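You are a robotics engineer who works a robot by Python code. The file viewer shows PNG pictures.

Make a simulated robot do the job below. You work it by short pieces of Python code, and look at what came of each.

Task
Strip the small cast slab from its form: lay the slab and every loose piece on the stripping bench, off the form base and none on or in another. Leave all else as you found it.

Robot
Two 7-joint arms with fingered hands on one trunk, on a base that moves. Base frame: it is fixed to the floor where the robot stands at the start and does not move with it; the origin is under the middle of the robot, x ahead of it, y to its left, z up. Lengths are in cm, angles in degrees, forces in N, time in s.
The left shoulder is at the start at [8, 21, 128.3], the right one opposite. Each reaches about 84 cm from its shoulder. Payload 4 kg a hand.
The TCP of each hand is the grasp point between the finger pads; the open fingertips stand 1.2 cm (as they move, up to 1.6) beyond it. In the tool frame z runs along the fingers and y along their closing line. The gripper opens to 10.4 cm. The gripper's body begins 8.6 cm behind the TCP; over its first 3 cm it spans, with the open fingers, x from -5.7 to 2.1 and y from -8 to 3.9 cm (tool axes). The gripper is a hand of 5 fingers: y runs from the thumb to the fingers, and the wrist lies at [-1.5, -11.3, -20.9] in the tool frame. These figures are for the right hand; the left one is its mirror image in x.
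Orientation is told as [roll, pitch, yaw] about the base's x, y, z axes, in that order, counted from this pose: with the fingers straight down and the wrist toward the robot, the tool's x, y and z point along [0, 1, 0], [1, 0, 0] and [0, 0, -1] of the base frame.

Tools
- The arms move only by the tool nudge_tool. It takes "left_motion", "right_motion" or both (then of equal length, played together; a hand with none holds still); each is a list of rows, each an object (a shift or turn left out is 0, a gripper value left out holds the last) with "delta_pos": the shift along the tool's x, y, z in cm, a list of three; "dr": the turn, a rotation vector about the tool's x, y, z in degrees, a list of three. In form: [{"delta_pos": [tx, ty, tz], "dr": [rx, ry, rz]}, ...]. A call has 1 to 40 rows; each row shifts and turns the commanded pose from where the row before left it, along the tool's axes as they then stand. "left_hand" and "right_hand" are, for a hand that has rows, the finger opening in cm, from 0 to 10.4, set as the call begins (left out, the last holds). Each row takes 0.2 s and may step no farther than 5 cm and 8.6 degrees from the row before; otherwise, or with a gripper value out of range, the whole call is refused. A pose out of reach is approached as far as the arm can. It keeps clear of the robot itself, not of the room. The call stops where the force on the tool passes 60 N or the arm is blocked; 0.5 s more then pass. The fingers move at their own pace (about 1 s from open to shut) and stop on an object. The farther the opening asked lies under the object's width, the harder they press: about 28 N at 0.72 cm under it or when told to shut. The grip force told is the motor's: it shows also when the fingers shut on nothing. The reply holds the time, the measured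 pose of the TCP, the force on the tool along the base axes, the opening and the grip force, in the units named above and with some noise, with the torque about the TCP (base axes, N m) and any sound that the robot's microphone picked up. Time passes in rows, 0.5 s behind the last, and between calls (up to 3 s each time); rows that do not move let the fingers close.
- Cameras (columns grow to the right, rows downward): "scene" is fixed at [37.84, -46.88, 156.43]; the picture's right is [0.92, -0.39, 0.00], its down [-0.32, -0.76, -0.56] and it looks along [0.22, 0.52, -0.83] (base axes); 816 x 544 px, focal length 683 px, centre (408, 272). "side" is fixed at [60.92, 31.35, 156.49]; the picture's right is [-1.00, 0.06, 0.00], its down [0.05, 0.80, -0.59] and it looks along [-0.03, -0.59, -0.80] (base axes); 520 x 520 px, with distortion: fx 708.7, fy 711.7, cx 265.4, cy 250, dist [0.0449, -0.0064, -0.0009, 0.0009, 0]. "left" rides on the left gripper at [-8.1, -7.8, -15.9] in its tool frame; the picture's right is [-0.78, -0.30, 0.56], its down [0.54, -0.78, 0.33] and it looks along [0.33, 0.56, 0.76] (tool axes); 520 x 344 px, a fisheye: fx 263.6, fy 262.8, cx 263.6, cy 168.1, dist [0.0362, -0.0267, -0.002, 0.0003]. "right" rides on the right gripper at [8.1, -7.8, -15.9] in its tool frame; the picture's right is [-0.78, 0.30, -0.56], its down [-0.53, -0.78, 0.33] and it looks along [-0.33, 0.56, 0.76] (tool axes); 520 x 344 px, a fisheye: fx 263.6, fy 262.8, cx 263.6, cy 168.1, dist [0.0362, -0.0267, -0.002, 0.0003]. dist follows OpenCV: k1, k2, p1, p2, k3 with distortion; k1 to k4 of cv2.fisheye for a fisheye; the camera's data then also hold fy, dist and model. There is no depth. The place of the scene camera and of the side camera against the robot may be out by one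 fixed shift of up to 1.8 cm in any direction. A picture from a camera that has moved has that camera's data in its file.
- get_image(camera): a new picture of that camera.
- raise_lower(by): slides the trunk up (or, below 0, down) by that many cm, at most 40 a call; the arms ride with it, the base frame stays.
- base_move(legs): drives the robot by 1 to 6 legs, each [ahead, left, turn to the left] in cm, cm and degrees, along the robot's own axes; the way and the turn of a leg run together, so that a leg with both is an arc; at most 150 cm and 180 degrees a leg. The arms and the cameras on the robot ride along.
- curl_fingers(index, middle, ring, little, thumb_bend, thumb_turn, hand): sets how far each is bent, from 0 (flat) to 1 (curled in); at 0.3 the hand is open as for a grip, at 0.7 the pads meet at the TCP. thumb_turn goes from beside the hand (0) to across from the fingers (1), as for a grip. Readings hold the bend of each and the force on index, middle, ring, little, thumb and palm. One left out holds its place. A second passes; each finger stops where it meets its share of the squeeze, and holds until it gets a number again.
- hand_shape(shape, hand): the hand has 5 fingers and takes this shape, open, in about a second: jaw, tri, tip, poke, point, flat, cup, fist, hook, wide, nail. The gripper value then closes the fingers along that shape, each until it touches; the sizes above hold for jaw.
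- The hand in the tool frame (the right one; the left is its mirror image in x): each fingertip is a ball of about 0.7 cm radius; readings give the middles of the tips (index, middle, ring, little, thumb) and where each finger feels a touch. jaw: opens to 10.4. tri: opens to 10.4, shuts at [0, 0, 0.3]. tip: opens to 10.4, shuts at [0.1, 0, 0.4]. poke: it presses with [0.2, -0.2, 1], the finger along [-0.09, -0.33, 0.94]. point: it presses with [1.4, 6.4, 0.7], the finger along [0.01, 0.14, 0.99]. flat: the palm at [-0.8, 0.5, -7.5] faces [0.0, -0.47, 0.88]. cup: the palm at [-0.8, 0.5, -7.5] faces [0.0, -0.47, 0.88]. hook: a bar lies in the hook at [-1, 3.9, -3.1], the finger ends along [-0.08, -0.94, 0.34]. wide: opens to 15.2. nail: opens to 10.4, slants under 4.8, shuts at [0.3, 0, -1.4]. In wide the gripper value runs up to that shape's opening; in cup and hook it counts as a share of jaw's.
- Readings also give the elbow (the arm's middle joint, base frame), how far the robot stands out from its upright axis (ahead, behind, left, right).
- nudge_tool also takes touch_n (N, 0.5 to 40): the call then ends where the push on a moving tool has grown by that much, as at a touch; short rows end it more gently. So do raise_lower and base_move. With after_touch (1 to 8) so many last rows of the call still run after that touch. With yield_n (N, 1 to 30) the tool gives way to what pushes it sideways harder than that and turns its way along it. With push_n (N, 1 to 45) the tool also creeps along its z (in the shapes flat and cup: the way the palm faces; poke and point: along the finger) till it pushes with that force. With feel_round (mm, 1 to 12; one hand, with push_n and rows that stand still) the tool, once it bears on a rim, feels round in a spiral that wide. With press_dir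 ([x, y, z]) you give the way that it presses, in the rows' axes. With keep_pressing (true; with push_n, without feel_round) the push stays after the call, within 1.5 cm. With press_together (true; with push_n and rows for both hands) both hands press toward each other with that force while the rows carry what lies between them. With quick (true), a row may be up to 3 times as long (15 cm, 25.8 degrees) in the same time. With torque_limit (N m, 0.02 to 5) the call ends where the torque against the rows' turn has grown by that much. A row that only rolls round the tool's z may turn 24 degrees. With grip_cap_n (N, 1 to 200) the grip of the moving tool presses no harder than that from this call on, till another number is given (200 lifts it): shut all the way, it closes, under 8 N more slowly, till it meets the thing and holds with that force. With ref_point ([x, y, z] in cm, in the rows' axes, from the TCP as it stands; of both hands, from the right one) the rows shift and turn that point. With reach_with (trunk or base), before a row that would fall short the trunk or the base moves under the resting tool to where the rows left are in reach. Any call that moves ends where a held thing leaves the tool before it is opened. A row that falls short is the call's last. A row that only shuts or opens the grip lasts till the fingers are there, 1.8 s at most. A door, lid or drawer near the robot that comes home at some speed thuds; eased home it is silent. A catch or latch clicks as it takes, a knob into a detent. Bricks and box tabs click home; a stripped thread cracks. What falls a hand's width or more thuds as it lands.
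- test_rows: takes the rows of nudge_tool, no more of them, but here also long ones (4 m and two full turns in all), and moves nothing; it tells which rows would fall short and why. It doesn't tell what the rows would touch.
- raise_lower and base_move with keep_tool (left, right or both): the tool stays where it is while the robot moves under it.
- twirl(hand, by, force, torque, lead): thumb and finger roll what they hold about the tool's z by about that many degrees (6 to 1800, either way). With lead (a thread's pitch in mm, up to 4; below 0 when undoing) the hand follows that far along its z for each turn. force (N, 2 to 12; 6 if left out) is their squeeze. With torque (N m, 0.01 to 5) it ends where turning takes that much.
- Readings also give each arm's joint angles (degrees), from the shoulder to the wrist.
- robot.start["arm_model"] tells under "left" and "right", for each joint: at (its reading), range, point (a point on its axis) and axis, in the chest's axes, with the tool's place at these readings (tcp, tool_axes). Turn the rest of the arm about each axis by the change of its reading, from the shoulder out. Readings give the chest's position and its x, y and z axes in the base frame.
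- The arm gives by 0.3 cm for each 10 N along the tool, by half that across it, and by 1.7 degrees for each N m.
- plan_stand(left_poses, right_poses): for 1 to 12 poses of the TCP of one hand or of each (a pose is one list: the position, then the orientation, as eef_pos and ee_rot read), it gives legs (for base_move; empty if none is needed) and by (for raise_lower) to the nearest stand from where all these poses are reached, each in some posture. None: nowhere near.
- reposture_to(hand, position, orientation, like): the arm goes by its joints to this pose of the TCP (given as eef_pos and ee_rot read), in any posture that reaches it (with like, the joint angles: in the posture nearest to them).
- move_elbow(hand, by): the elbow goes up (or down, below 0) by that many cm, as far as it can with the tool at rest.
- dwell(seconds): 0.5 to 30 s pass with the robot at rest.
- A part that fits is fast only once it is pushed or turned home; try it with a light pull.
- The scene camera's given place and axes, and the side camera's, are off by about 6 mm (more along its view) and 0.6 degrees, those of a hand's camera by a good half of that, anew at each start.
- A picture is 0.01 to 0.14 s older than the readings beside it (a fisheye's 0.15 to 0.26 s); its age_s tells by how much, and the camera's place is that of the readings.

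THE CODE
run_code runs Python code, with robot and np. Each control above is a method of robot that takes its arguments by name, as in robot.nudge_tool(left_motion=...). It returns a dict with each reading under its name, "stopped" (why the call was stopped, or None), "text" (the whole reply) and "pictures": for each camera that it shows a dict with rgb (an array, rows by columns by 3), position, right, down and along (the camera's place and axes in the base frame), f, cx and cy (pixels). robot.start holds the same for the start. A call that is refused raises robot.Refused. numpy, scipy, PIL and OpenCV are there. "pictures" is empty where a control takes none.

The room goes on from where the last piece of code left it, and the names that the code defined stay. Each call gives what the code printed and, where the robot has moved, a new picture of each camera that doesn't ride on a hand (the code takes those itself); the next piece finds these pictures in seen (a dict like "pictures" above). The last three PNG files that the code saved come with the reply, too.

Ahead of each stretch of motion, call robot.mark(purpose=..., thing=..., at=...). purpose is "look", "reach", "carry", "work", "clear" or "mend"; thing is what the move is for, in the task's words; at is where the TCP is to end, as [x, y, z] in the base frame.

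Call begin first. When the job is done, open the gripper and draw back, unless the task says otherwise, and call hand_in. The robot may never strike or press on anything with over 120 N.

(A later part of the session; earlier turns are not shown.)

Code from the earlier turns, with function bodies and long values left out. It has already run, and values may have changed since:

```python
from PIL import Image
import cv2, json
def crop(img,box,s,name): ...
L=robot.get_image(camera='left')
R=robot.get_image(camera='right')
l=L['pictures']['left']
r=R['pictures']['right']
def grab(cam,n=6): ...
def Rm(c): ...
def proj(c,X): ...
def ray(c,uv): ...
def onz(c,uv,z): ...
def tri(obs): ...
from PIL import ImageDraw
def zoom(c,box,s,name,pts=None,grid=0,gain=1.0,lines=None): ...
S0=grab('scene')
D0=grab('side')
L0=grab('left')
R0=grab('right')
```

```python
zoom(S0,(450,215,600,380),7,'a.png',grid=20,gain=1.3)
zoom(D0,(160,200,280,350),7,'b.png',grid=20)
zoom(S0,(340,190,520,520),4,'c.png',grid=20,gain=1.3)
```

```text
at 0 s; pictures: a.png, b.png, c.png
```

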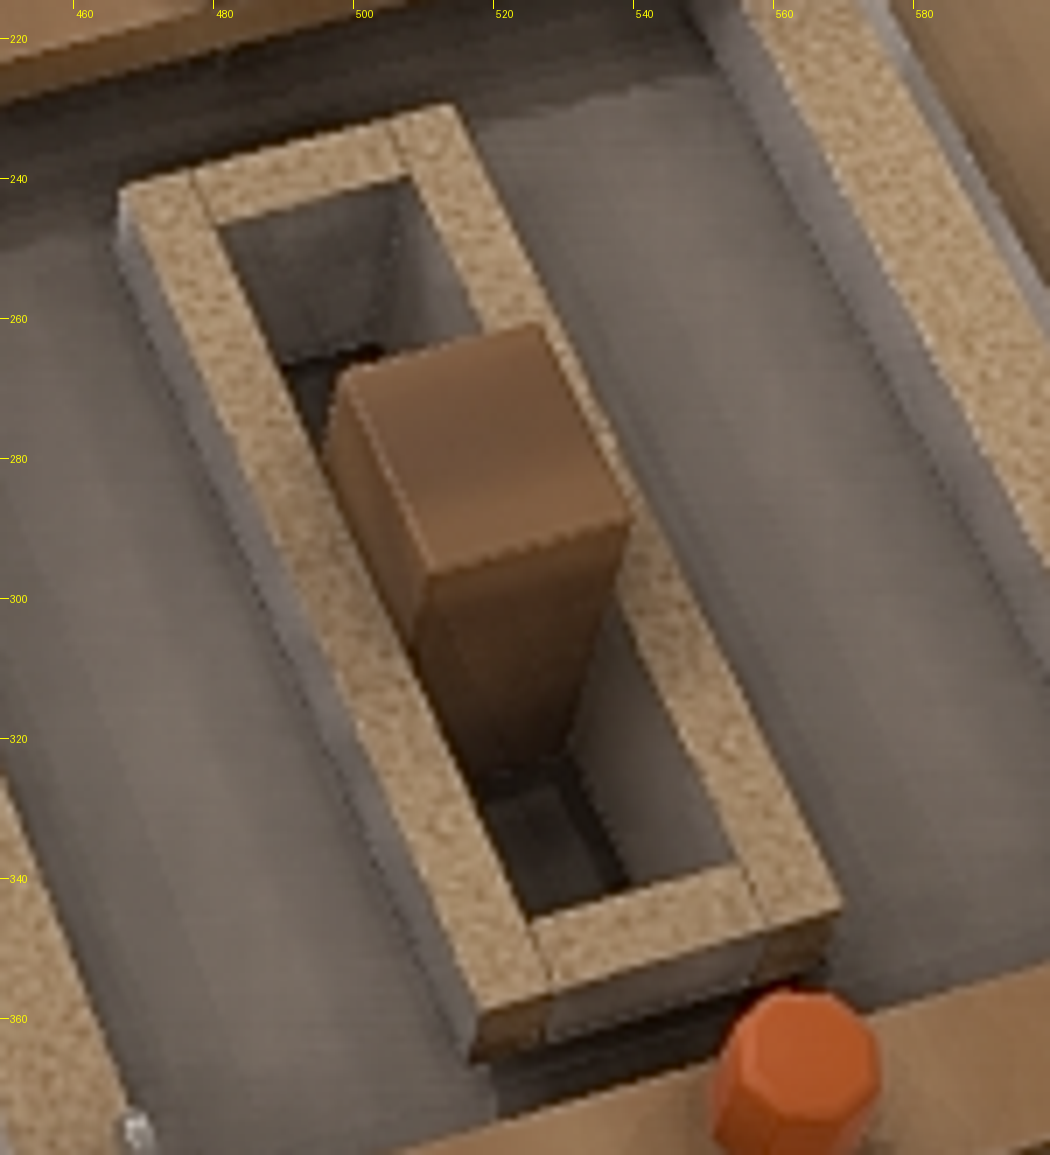

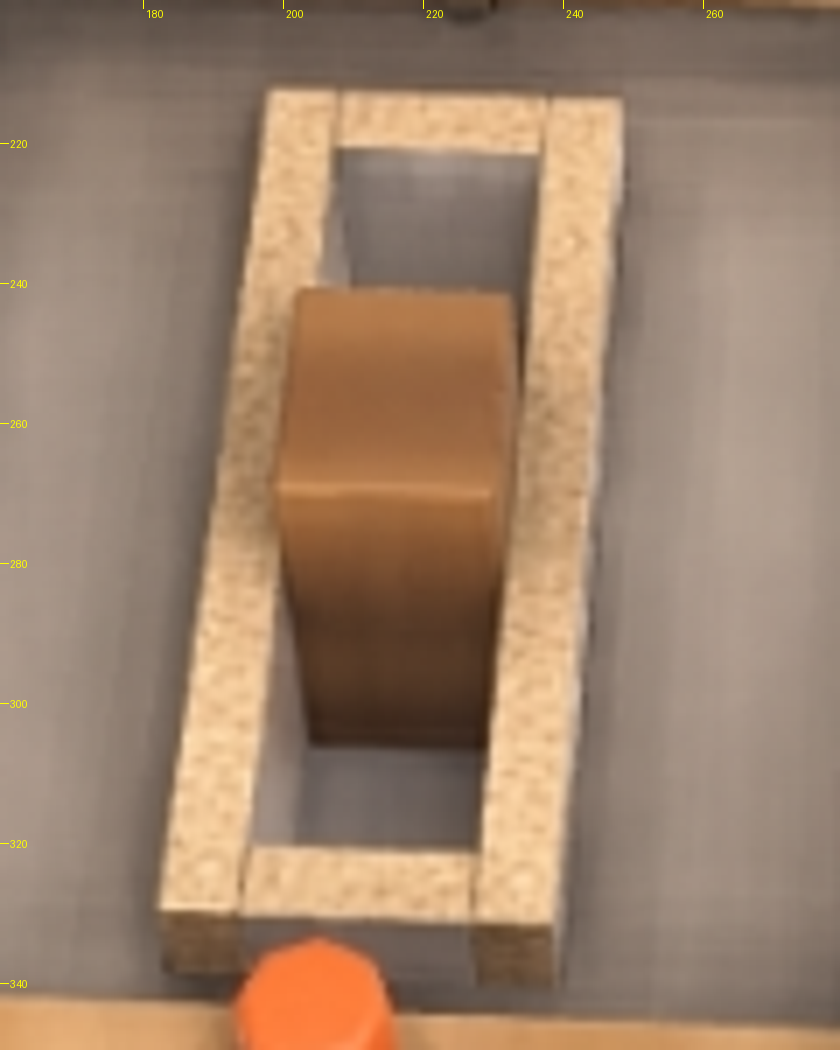

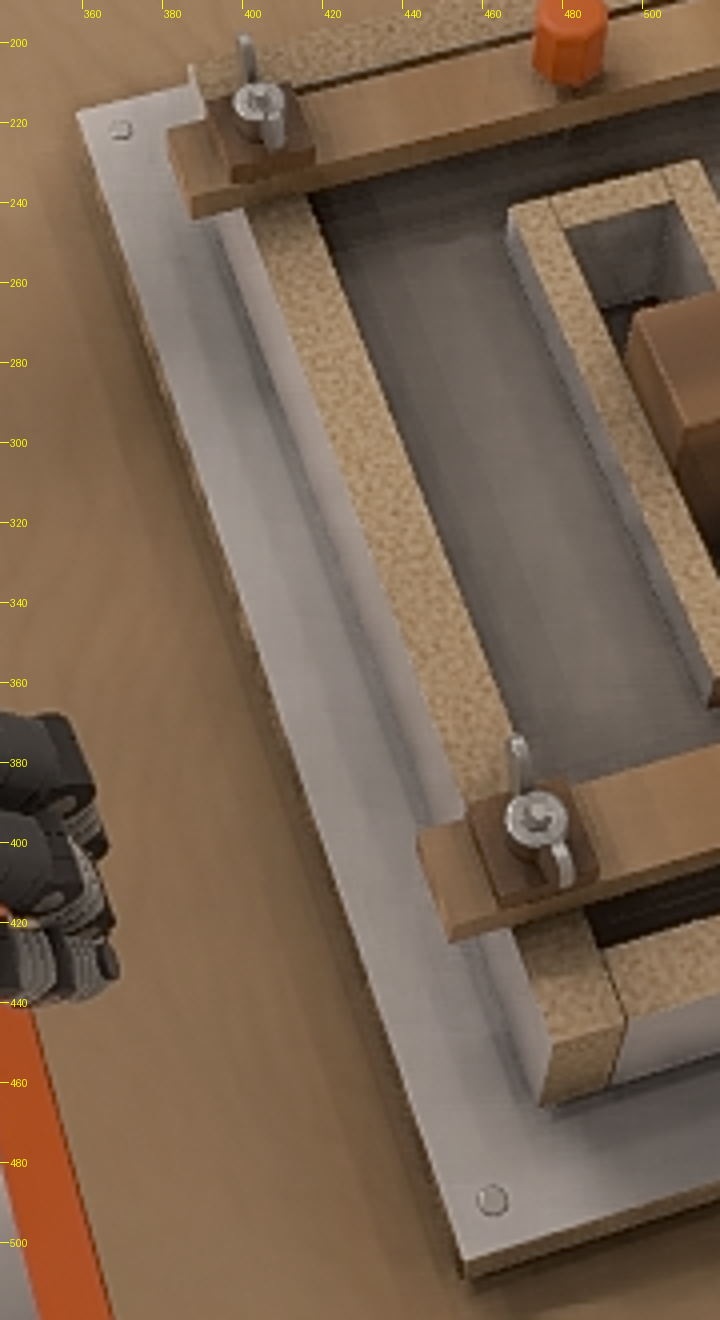

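```python
from scipy.optimize import least_squares
from scipy.spatial.transform import Rotation as Rot
def Z(b,s,d): return {k:(b[0]+v[0]/s-.5,b[1]+v[1]/s-.5) for k,v in d.items()}
oS={};oD={}
oS.update(Z((370,150),6,dict(kL=(678,256),wNL=(208,388),wFL=(1126,160),fFL=(1058,110),fNL=(110,336),bLNl=(72,436),bLNr=(106,538),bLFr=(1247,252))))
oS.update(Z((430,310),5,dict(kR=(677,278),wNR=(222,420),wFR=(1105,162),fNR=(240,700),fFR=(1203,405),BFR=(1330,592),sFR=(1252,558),bRNl=(72,440),bRNr=(112,558),bRFl=(1155,125),bRFr=(1213,230))))
oS.update(Z((450,215),7,dict(cNL=(120,189),cFL=(452,103),cFR=(842,905),cNR=(480,1012),hNL=(342,372),hFL=(537,322),hFR=(632,518),hNR=(432,575))))
oS.update(Z((340,190),4,dict(BNL=(77,115),sNL=(121,129),sNR=(492,1199),BNR=(466,1260))))
oD.update(Z((110,140),6,dict(kR=(688,178),wFR=(208,180),wNR=(1172,208),fNR=(1217,162),BNR=(1343,220),sNR=(1298,256),bRNr=(1296,236),bRNl=(1294,332),bRFl=(88,292),bRFr=(105,200))))
oD.update(Z((60,300),5,dict(kL=(724,216),wFL=(245,212),wNL=(1208,248),fFL=(190,485),BFL=(56,732),sFL=(124,676),bLFr=(150,200),bLNr=(1329,245),bLNl=(1328,358))))
oD.update(Z((160,200),7,dict(cFR=(268,89),cNR=(622,99),cNL=(556,925),cFL=(160,908),hFR=(298,289),hNR=(512,293),hNL=(497,490),hFL=(276,486))))
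oL=Z((320,0),5,dict(kL=(435,415),wFL=(253,208),wNL=(658,755),BFL=(76,413),sFL=(118,419),BNL=(447,1148),sNL=(470,1086),fFL=(145,335),fNL=(503,938),cFL=(503,372),cNL=(627,525),cFR=(900,152),hFL=(700,245),hFR=(803,192),hNR=(881,272),hNL=(782,328),bLNl=(652,925),bLNr=(756,868)))
oR=Z((70,0),5.5,dict(BNL=(78,236),sNL=(132,236),sNR=(1080,993),BNR=(1095,1045),BFR=(1327,537),wNL=(410,90),wNR=(1112,660),wFR=(1300,335),kR=(1232,460),fNL=(252,115),fFR=(1337,458),cNL=(625,160),cFL=(728,92),cFR=(1106,402),cNR=(1037,495),hFL=(893,167),hFR=(988,245),hNR=(935,292),hNL=(838,208)))
cams=[S0,D0,L0,R0]; obs=[oS,oD,oL,oR]
names=sorted({k for o in obs for k in o if sum(k in q for q in obs)>=2})
X0=np.array([tri([(c,o[k]) for c,o in zip(cams,obs) if k in o])[0] for k in names])
def adj(c,p):
    q=dict(c); q['position']=c['position']+p[:3]; M=Rot.from_rotvec(np.radians(p[3:6])).as_matrix()
    for a in('right','down','along'): q[a]=M@c[a]
    return q
sig=np.array([[1.1]*3+[.4]*3,[1.1]*3+[.4]*3,[.25]*3+[.3]*3,[.25]*3+[.3]*3])
def res(v):
    cp=v[:24].reshape(4,6); X=v[24:].reshape(-1,3); r=[(cp/sig).ravel()]
    for c,o,p in zip(cams,obs,cp):
        q=adj(c,p); idx=[i for i,k in enumerate(names) if k in o]
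        r.append(((proj(q,X[idx])-np.array([o[names[i]] for i in idx]))/0.5).ravel())
    return np.concatenate(r)
sol=least_squares(res,np.r_[np.zeros(24),X0.ravel()],loss='soft_l1')
cp=sol.x[:24].reshape(4,6); PT=dict(zip(names,sol.x[24:].reshape(-1,3)))
np.set_printoptions(precision=2,suppress=True)
print(cp, np.sqrt(np.mean(res(sol.x)[24:]**2))*.5)
for k in names: print(k,PT[k])
```

```text
[[-1.05 -1.12  0.41 -0.43  0.29 -0.12]
 [-0.31 -0.24  0.39 -0.19 -0.37  0.09]
 [-0.13  0.05 -0.02 -0.04  0.36  0.32]
 [ 0.23  0.   -0.02  0.51 -0.16 -0.52]] 0.2677876194506398
BFL [79.41  2.58 86.69]
BFR [ 75.43 -35.59  86.57]
BNL [52.36  5.3  86.5 ]
BNR [ 48.39 -32.79  86.54]
bLFr [77.04 -6.11 92.8 ]
bLNl [53.24 -1.04 92.74]
bLNr [52.92 -3.65 92.74]
bRFl [ 74.82 -26.68  92.82]
bRFr [ 74.59 -29.21  92.74]
bRNl [ 50.75 -24.16  92.78]
bRNr [ 50.44 -26.72  92.77]
cFL [67.69 -7.43 91.61]
cFR [ 66.02 -23.4   91.61]
cNL [61.75 -6.85 91.61]
cNR [ 60.04 -22.82  91.62]
fFL [76.02 -0.31 91.6 ]
fFR [ 72.69 -32.14  91.58]
fNL [55.16  1.85 91.53]
fNR [ 51.73 -29.94  91.61]
hFL [ 65.74 -13.38  94.09]
hFR [ 65.34 -17.21  94.07]
hNL [ 62.38 -13.05  94.15]
hNR [ 62.   -16.88  94.06]
kL [65.09 -3.57 95.45]
kR [ 62.65 -26.68  95.32]
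sFL [78.13  1.5  86.7 ]
sNL [53.41  4.03 86.63]
sNR [ 49.59 -31.7   86.66]
wFL [74.62 -4.51 94.95]
wFR [ 72.19 -27.67  94.82]
wNL [55.58 -2.59 94.88]
wNR [ 53.14 -25.7   94.85]
at 0 s; pictures: none, as the robot has not moved
```

```python
Sa,Da,La,Ra=[adj(c,p) for c,p in zip(cams,cp)]
def ortho(c,z,xr,yr,s,gain=1.0):
    xs=np.arange(xr[1],xr[0],-1/s); ys=np.arange(yr[1],yr[0],-1/s)
    YY,XX=np.meshgrid(ys,xs); X=np.c_[XX.ravel(),YY.ravel(),np.full(XX.size,z)]
    uv=proj(c,X).astype(np.float32); fr=((X-c['position'])@c['along'])>0; uv[~fr]=-10
    a=c['rgb']
    if gain!=1: a=np.clip(255*(a/255.)**(1/gain),0,255).astype(np.uint8)
    return cv2.remap(a,uv[:,0].reshape(XX.shape),uv[:,1].reshape(XX.shape),cv2.INTER_CUBIC)
def gridim(a,xr,yr,s,step=10):
    im=Image.fromarray(a); d=ImageDraw.Draw(im)
    for x in np.arange(np.ceil(xr[0]/step)*step,xr[1],step):
        d.line([(0,(xr[1]-x)*s),(im.width,(xr[1]-x)*s)],fill=(0,200,255)); d.text((2,(xr[1]-x)*s),str(x),fill=(255,255,0))
    for y in np.arange(np.ceil(yr[0]/step)*step,yr[1],step):
        d.line([((yr[1]-y)*s,0),((yr[1]-y)*s,im.height)],fill=(0,200,255)); d.text(((yr[1]-y)*s+2,2),str(y),fill=(255,255,0))
    return im
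# heights
def zat(c,uv,xy):
    d=ray(c,uv); p=c['position']; t=((np.array(xy)-p[:2])@d[:2])/(d[:2]@d[:2]); return p+t*d
f=lambda b,s,x,y:(b[0]+x/s-.5,b[1]+y/s-.5)
print('base bottom NR',zat(Sa,f((340,190),4,462,1279),PT['BNR'][:2]))
print('base bottom FL',zat(Da,f((60,300),5,74,765),PT['BFL'][:2]))
print('frame bottom NR',zat(Sa,f((430,310),5,225,780),PT['fNR'][:2]))
print('frame bottom FL',zat(Da,f((60,300),5,235,592),PT['fFL'][:2]))
print('slab top at core NR',zat(Sa,f((450,215),7,470,1064),PT['cNR'][:2]))
print('slab top at core FL',zat(Da,f((160,200),7,167,972),PT['cFL'][:2]))
print('slab top at core NL',zat(La,f((320,0),5,630,567),PT['cNL'][:2]))
print('handle bottom FL',zat(Da,f((160,200),7,311,744),PT['hFL'][:2]))
xr=(25,125);yr=(-100,70);s=7
o=[ortho(c,85.3,xr,yr,s) for c in (Sa,Da,La,Ra)]
gridim(np.where(o[0].sum(2,keepdims=True)>0,o[0],o[1]),xr,yr,s).save('a.png')
gridim(o[2],xr,yr,s).save('b.png');gridim(o[3],xr,yr,s).save('c.png')
```

```text
base bottom NR [ 48.4  -32.79  84.72]
base bottom FL [79.43  2.6  84.87]
frame bottom NR [ 51.81 -30.01  86.78]
frame bottom FL [76.05 -0.3  86.45]
slab top at core NR [ 60.1  -22.87  89.81]
slab top at core FL [67.77 -7.42 89.75]
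slab top at core NL [61.7  -6.89 89.68]
handle bottom FL [ 65.76 -13.38  86.65]
at 0 s; pictures: a.png, b.png, c.png
```

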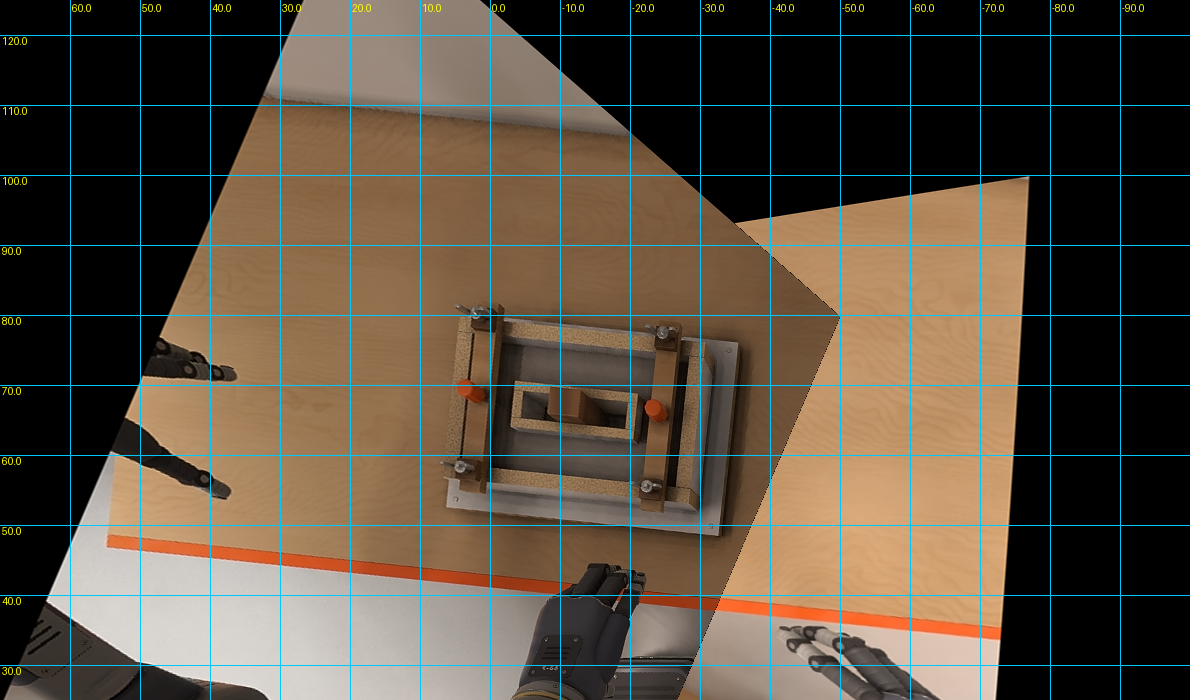

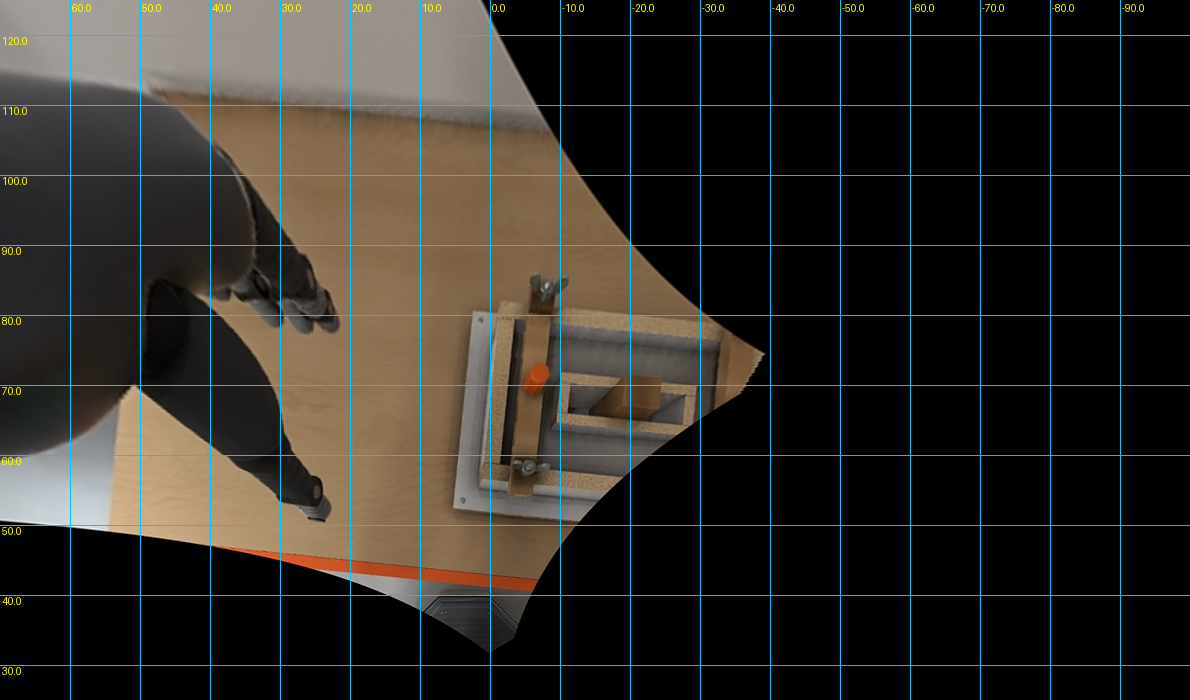

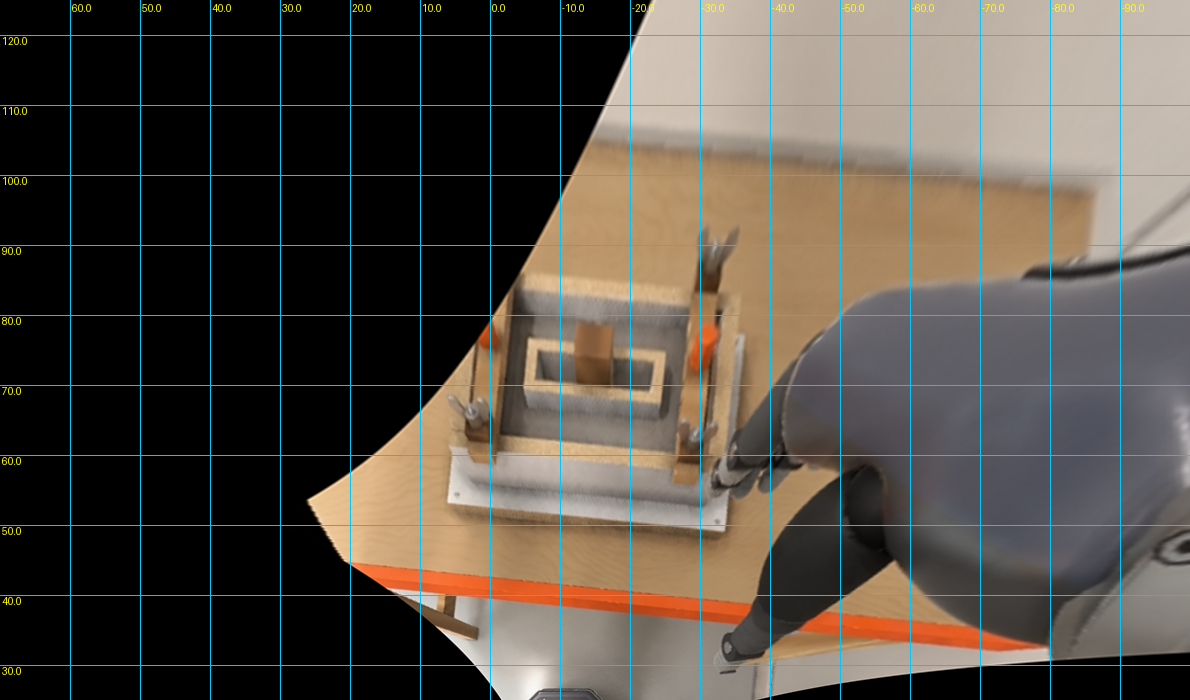

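```python
zoom(D0,(380,100,520,400),4,'a.png',grid=20)
zoom(R0,(0,200,420,344),3.3,'b.png',grid=20)
zoom(S0,(0,200,380,544),3.3,'c.png',grid=20,gain=1.3)
for uv in [(481,245),(490,272),(510,287),(440,229),(440,206)]: print(uv,onz(Da,uv,0))
print(robot.start['text'])
```

```text
(481, 245) [ -4.21 -83.37   0.  ]
(490, 272) [ -4.46 -74.33   0.  ]
(510, 287) [ -8.49 -69.28   0.  ]
(440, 229) [  5.82 -89.6    0.  ]
(440, 206) [  4.14 -97.89   0.  ]
t: 0.0
left_eef_pos: [55.56, 13.68, 106.02]
left_ee_rot: [0.0, 0.2, 0.0]
left_wrist_force: [-0.6, -0.5, -0.2]
left_moment: [-0.02, -0.02, 0.0]
left_width: 10.39
left_finger_force: 0.1
left_shape: jaw
left_bend: [0.3, 0.3, 0.3, 0.3, 0.3, 0.97]
left_finger forces: [0.1, 0.0, 0.1, 0.0, 0.0, 0.0]
left_fingertips: [[-0.56, 5.8, 0.36], [1.08, 5.85, 0.42], [2.84, 5.98, -0.06], [4.28, 5.69, -1.86], [0.02, -5.94, 0.19]]
left_joint angles: [-5.8, 39.5, -4.5, 97.5, -3.3, -100.3, 8.5]
left_elbow: [25.44, 19.44, 103.69]
right_eef_pos: [35.2, -24.41, 103.7]
right_ee_rot: [-0.1, 0.0, -0.1]
right_wrist_force: [0.1, 0.2, -0.3]
right_moment: [-0.03, 0.01, -0.03]
right_width: 10.36
right_finger_force: 0.1
right_shape: jaw
right_bend: [0.3, 0.3, 0.3, 0.3, 0.3, 0.97]
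right_finger forces: [0.0, 0.1, 0.0, 0.0, 0.0, 0.1]
right_fingertips: [[0.59, 5.83, 0.31], [-1.01, 5.9, 0.39], [-2.83, 5.84, 0.04], [-4.3, 5.67, -1.89], [0.0, -5.9, 0.14]]
right_joint angles: [3.5, 7.6, 14.3, 140.2, 9.7, -111.6, -11.7]
right_elbow: [10.18, -20.84, 98.48]
trunk travel left (down, up): [-65.8, 18.2]
robot x, y, heading: [0.21, -0.3, 0.0]
stands out: [63.3, 27.0, 28.0, 30.6]
chest position: [0.31, -0.15, 128.22]
chest axes: [[1.0, 0.0, -0.0021], [0.0, 1.0, 0.0002], [0.0021, -0.0002, 1.0]]
at 0 s; pictures: a.png, b.png, c.png
```

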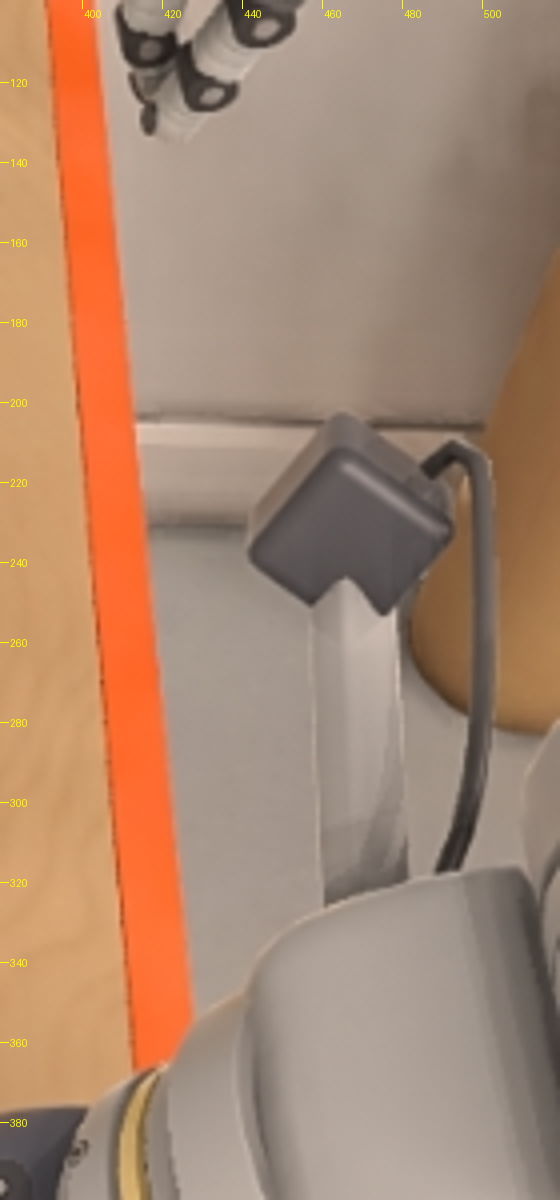

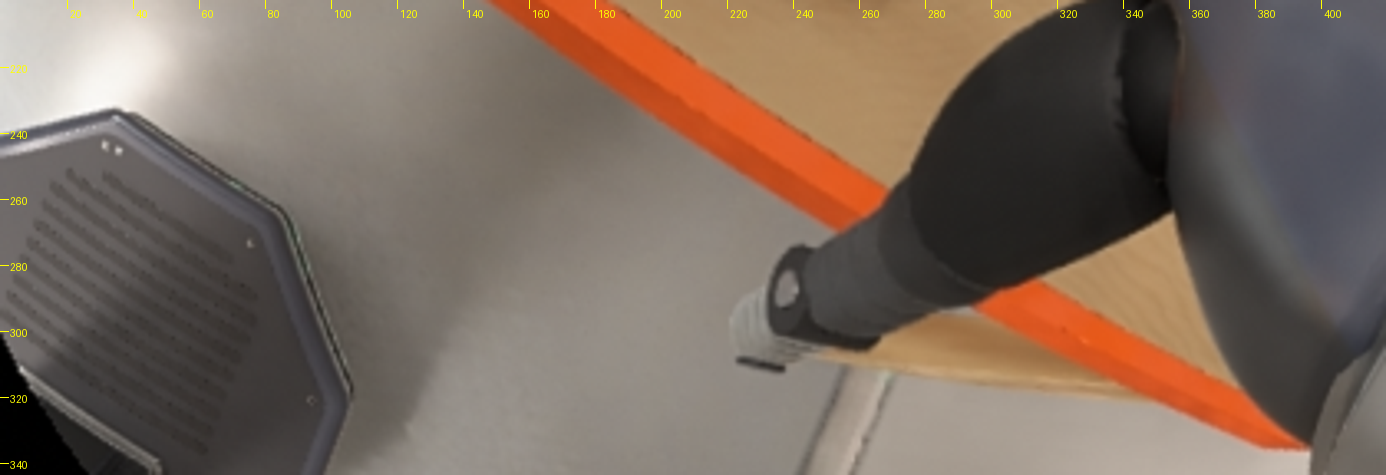

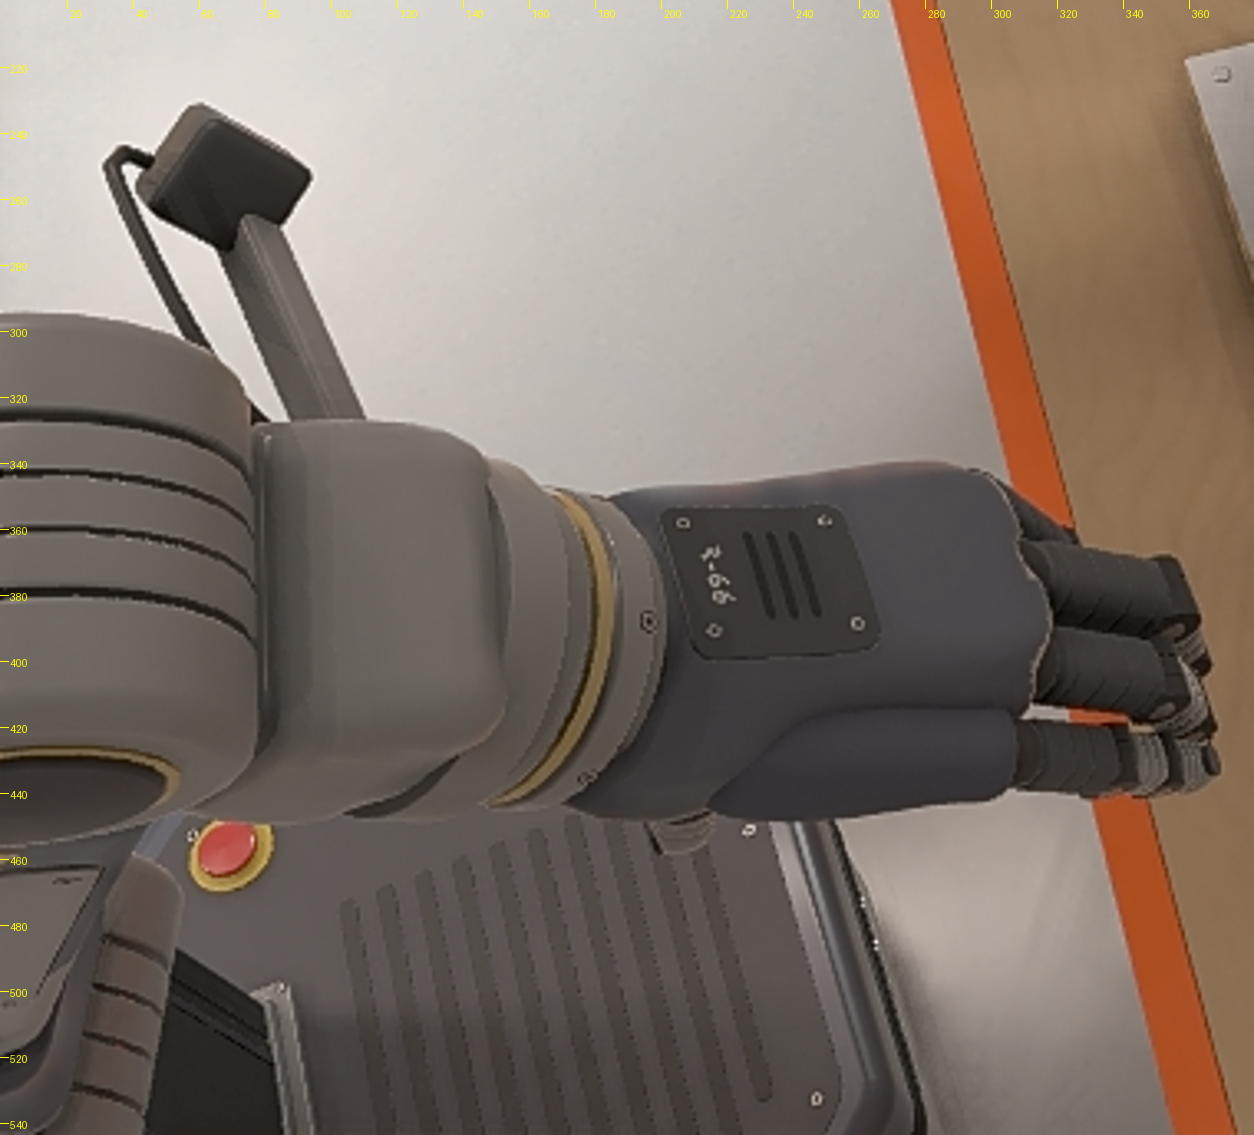

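```python
R0m=np.array([[0,1,0],[1,0,0],[0,0,-1.]]).T
def eR(rpy): return Rot.from_euler('xyz',rpy,degrees=True).as_matrix()@R0m
def Re(M): return Rot.from_matrix(M@R0m.T).as_euler('xyz',degrees=True)
ST=robot.start
def pose(h,st=None):
    st=st or ST
    return np.array(st[h+'_eef_pos'],float),eR(st[h+'_ee_rot'])
def tips(h,st=None):
    st=st or ST; p,M=pose(h,st); return p+np.array(st[h+'_fingertips'])@M.T
T=np.r_[tips('left'),tips('right')]
def circ(c,box,s,name,pts,rad=0.7,gain=1.3):
    zoom(c,box,s,name,gain=gain); im=Image.open(name); d=ImageDraw.Draw(im)
    for X in pts:
        u,v=proj(c,X)[0]; dv=X-c['position']; r=c['f']*rad/np.linalg.norm(dv)*s
        x,y=(u+.5-box[0])*s,(v+.5-box[1])*s; d.ellipse([x-r,y-r,x+r,y+r],outline=(0,255,0))
    im.save(name); return im
def side_by(ims,name):
    W=sum(i.width for i in ims);H=max(i.height for i in ims); o=Image.new('RGB',(W,H)); x=0
    for i in ims: o.paste(i,(x,0)); x+=i.width
    o.save(name)
side_by([circ(Sa,(280,0,420,90),6,'t.png',T,gain=1.8),circ(Sa,(310,360,390,450),6,'t.png',T,gain=1.8)],'a.png')
side_by([circ(Da,(390,60,470,150),6,'t.png',T),circ(La,(180,110,320,320),4,'t.png',T,gain=1.6)],'b.png')
circ(Ra,(200,120,340,330),4,'c.png',T)
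import os; os.remove('t.png')
C0=np.mean([PT[k] for k in('fNL','fNR','fFL','fFR','cNL','cNR','cFL','cFR','BNL','BNR','BFL','BFR')],0); C0[2]=0
vv=sum(PT[a+'L']-PT[a+'R'] for a in('fN','fF','BN','BF','wN','wF')); YAW=-np.degrees(np.arctan2(vv[0],vv[1]))
U=np.array([np.cos(np.radians(YAW)),np.sin(np.radians(YAW)),0]);V=np.array([-U[1],U[0],0]);Zv=np.array([0,0,1.])
def W(u,v,z): return C0+u*U+v*V+z*Zv
def F(p): p=np.array(p)-C0; return np.array([p@U,p@V,p[2]])
print(C0,YAW)
for k in names: print(k,F(PT[k]))
```

```text
[ 63.89 -15.13   0.  ] -6.001787524496115
BFL [13.58 19.24 86.69]
BFR [ 13.62 -19.14  86.57]
BNL [-13.6   19.11  86.5 ]
BNR [-13.56 -19.18  86.54]
bLFr [12.13 10.34 92.8 ]
bLNl [-12.06  12.9   92.74]
bLNr [-12.11  10.27  92.74]
bRFl [ 12.08 -10.35  92.82]
bRFr [ 12.12 -12.88  92.74]
bRNl [-12.12 -10.35  92.78]
bRNr [-12.16 -12.93  92.77]
cFL [ 2.97  8.05 91.61]
cFR [ 2.98 -8.   91.61]
cNL [-3.    8.01 91.61]
cNR [-3.02 -8.05 91.62]
fFL [10.52 16.   91.6 ]
fFR [ 10.53 -16.    91.58]
fNL [-10.46  15.97  91.53]
fNR [-10.55 -16.01  91.61]
hFL [ 1.66  1.93 94.09]
hFR [ 1.66 -1.92 94.07]
hNL [-1.72  1.91 94.15]
hNR [-1.7  -1.94 94.06]
kL [-0.02 11.62 95.45]
kR [ -0.03 -11.62  95.32]
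sFL [12.42 18.03 86.7 ]
sNL [-12.42  17.96  86.63]
sNR [-12.49 -17.97  86.66]
wFL [ 9.56 11.68 94.95]
wFR [  9.56 -11.6   94.82]
wNL [-9.58 11.6  94.88]
wNR [ -9.58 -11.64  94.85]
at 0 s; pictures: a.png, b.png, c.png
```

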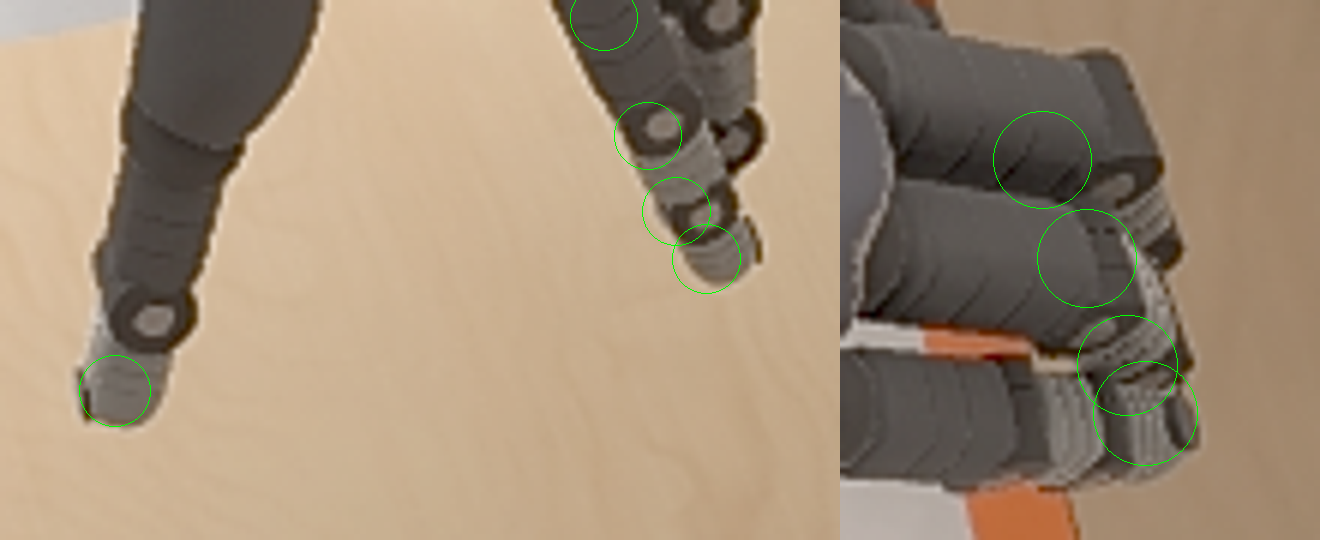

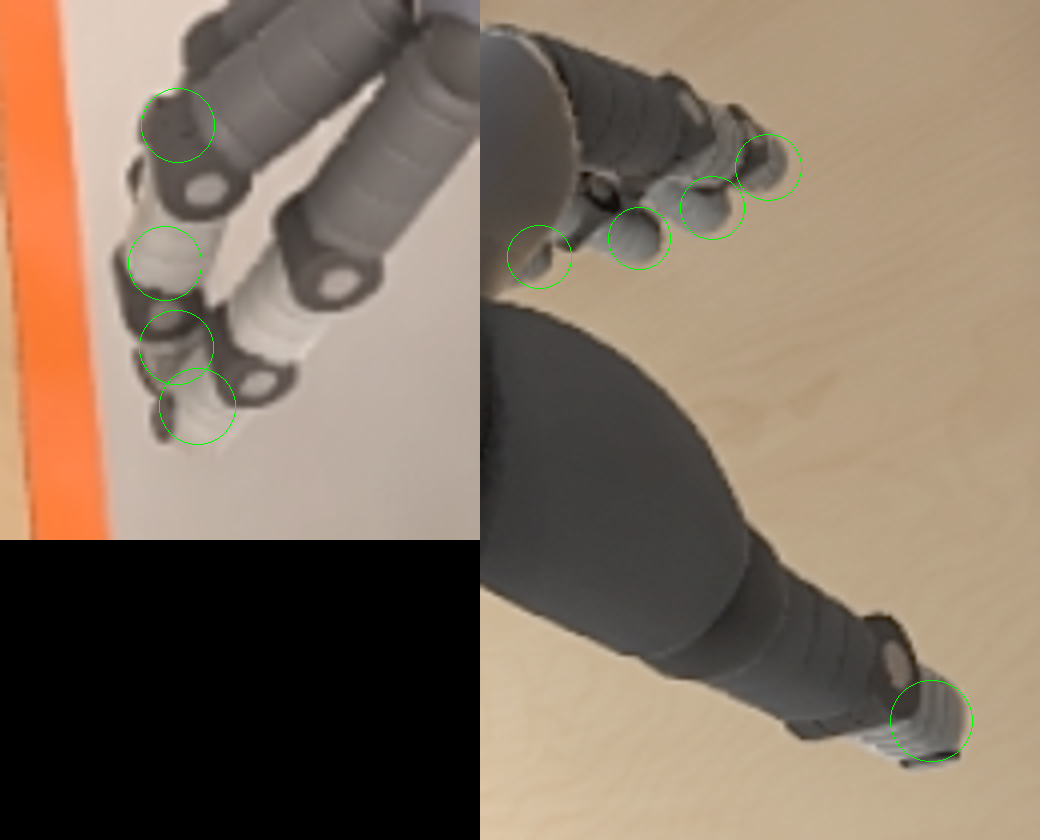

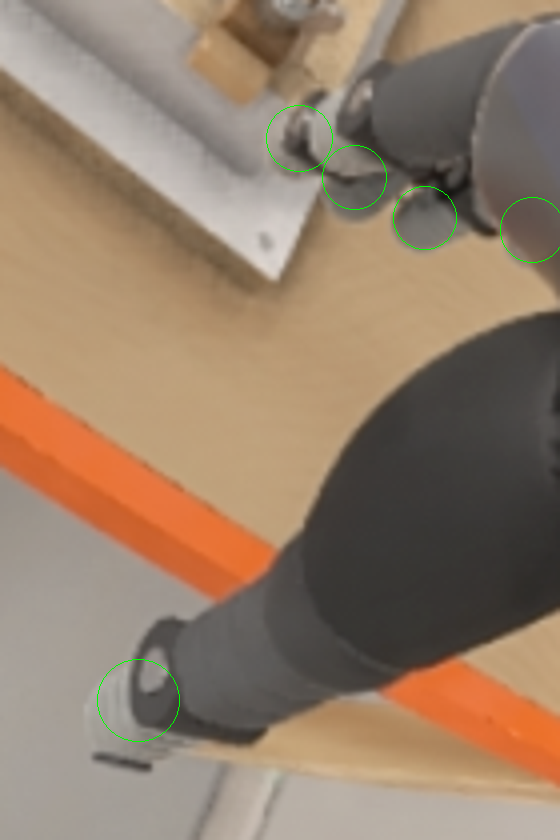

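```python
AM=robot.start['arm_model']
def fk(h,q):
    m=AM[h]; Rr=np.eye(3); t=np.zeros(3); pts=[]
    for i in range(7):
        a=np.array(m['axis'][i]); a=a/np.linalg.norm(a); p=np.array(m['point'][i])
        pts.append(Rr@p+t)
        Q=Rot.from_rotvec(a*np.radians(q[i]-m['at'][i])).as_matrix()
        t=Rr@(p-Q@p)+t; Rr=Rr@Q
    return Rr@np.array(m['tcp'])+t, Rr@np.array(m['tool_axes']).T, np.array(pts)
def ik(h,p,M,q0=None,w=0.02):
    m=AM[h]; rg=np.array(m['range']); q0=np.array(m['at'] if q0 is None else q0,float); mid=rg.mean(1); half=(rg[:,1]-rg[:,0])/2
    def r(q):
        pp,MM,_=fk(h,q); return np.r_[pp-p,np.degrees(Rot.from_matrix(MM@M.T).as_rotvec())*.5,w*5*((q-mid)/half)**3,w*0.01*(q-q0)]
    s=least_squares(r,np.clip(q0,rg[:,0]+1,rg[:,1]-1),bounds=(rg[:,0],rg[:,1])); return s.x,np.linalg.norm(r(s.x)[:6])
def FO(roll=0,pitch=0,yaw=0): return eR([roll,pitch,yaw+YAW])
def tryp(h,uvz,rpy,stand,cz=128.2):
    p=np.array(uvz,float)-np.array([stand[0],stand[1],cz]); q,e=ik(h,p,eR(rpy)); pts=fk(h,q)[2]+np.array([stand[0],stand[1],cz])
    print(h[0],uvz,rpy,'err %.2f'%e,np.round(q).astype(int),'elbow',np.round(pts[3]))
for stand in [(-54,6)]:
    print(stand)
    for yw in(22.5,-22.5):
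        tryp('right',(0,-11.6,94.4),(35,0,yw),stand); tryp('left',(0,11.6,94.4),(-35,0,-yw),stand)
        tryp('right',(0,-11.6,104),(35,0,yw),stand); tryp('left',(0,11.6,104),(-35,0,-yw),stand)
    for yw in(0,-22.5,22.5):
        tryp('right',(-15,-40,85.8),(-45,0,yw),stand); tryp('left',(-15,40,85.8),(45,0,-yw),stand)
    tryp('left',(0,0,93),(0,0,0),stand);tryp('left',(17,30,91.2),(0,0,0),stand);tryp('left',(17,30,100),(0,0,0),stand)
    for z in(91.5,99):
        tryp('right',(0,-13.1,z),(0,0,90),stand); tryp('left',(0,13.1,z),(0,0,-90),stand)
    tryp('right',(0,-11.1,88.6),(0,0,90),stand); tryp('left',(0,11.1,88.6),(0,0,-90),stand)
stand=(-54,-24)
tryp('right',(2,-52,89.7),(0,0,90),stand); tryp('left',(2,-26,89.7),(0,0,-90),stand)
# knob flats
ims=[]
for c,k in((Sa,'kR'),(Da,'kL'),(Da,'kR'),(La,'kL')):
    u,v=proj(c,PT[k])[0].astype(int); pts=[PT[k]+1.05*(np.cos(a)*U+np.sin(a)*V) for a in np.arange(8)*np.pi/4]
    zoom(c,(u-16,v-16,u+16,v+24),10,'a.png',pts=pts); ims.append(Image.open('a.png').copy())
side_by(ims,'a.png')
```

```text
(-54, 6)
r (0, -11.6, 94.4) (35, 0, 22.5) err 0.00 [ 48  41 -53  71  74 -72 -13] elbow [-35. -30. 105.]
l (0, 11.6, 94.4) (-35, 0, -22.5) err 0.00 [ 33  36 -50  77  62 -65   2] elbow [-33.  37. 103.]
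r (0, -11.6, 104) (35, 0, 22.5) err 0.00 [ 52  54 -60  79  84 -74   1] elbow [-33. -35. 110.]
l (0, 11.6, 104) (-35, 0, -22.5) err 0.00 [ 38  52 -60  85  72 -67  17] elbow [-29.  43. 109.]
r (0, -11.6, 94.4) (35, 0, -22.5) err 0.00 [  4  11   4 100  19 -65  25] elbow [-43. -15.  98.]
l (0, 11.6, 94.4) (-35, 0, 22.5) err 0.00 [-13  12  -1  98   1 -61  49] elbow [-42.  26.  98.]
r (0, -11.6, 104) (35, 0, -22.5) err 0.00 [ 42  27 -41 108  26 -78  45] elbow [-38. -24. 101.]
l (0, 11.6, 104) (-35, 0, 22.5) err 0.00 [-14  22   1 107   1 -80  48] elbow [-37.  25. 100.]
r (-15, -40, 85.8) (-45, 0, 0) err 0.00 [  8 -10  18 101 -20 -39 -31] elbow [-53. -13.  99.]
l (-15, 40, 85.8) (45, 0, 0) err 0.00 [  3 -16  -4 105 -47 -53   1] elbow [-56.  27. 100.]
r (-15, -40, 85.8) (-45, 0, -22.5) err 0.00 [  4  -1  12  94 -46 -59   3] elbow [-49. -14.  98.]
l (-15, 40, 85.8) (45, 0, 22.5) err 0.00 [ 16  -3 -24  95 -55 -78  19] elbow [-50.  27.  98.]
r (-15, -40, 85.8) (-45, 0, 22.5) err 0.00 [ -8 -15  44 101  30 -37 -83] elbow [-56. -15. 100.]
l (-15, 40, 85.8) (45, 0, -22.5) err 0.00 [  0 -24  10 110 -13 -32 -39] elbow [-60.  27. 102.]
l (0, 0, 93) (0, 0, 0) err 0.00 [-49  36  20  74 -30 -75  28] elbow [-36.  14. 103.]
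l (17, 30, 91.2) (0, 0, 0) err 0.00 [  6  52  -3  42   5 -57  -5] elbow [-24.  30. 108.]
l (17, 30, 100) (0, 0, 0) err 0.00 [ 18  60 -31  50  23 -68   7] elbow [-23.  36. 112.]
r (0, -13.1, 91.5) (0, 0, 90) err 0.00 [ 39  59 -69  56  90 -81 -82] elbow [-28. -32. 112.]
l (0, 13.1, 91.5) (0, 0, -90) err 0.00 [ 25  56 -65  59  83 -75 -68] elbow [-25.  39. 111.]
r (0, -13.1, 99) (0, 0, 90) err 0.00 [ 41  68 -72  62  98 -84 -74] elbow [-27. -34. 117.]
l (0, 13.1, 99) (0, 0, -90) err 0.00 [ 27  65 -68  65  90 -78 -61] elbow [-23.  41. 115.]
r (0, -11.1, 88.6) (0, 0, 90) err 0.00 [ 35  55 -66  53  86 -79 -83] elbow [-27. -30. 110.]
l (0, 11.1, 88.6) (0, 0, -90) err 0.00 [ 20  52 -61  55  78 -73 -70] elbow [-25.  37. 109.]
r (2, -52, 89.7) (0, 0, 90) err 0.00 [ 37  62 -63  36  90 -87 -99] elbow [-26. -62. 114.]
l (2, -26, 89.7) (0, 0, -90) err 0.00 [  5  55 -50  44  73 -72 -68] elbow [-22.   0. 110.]
at 0 s; pictures: a.png
```

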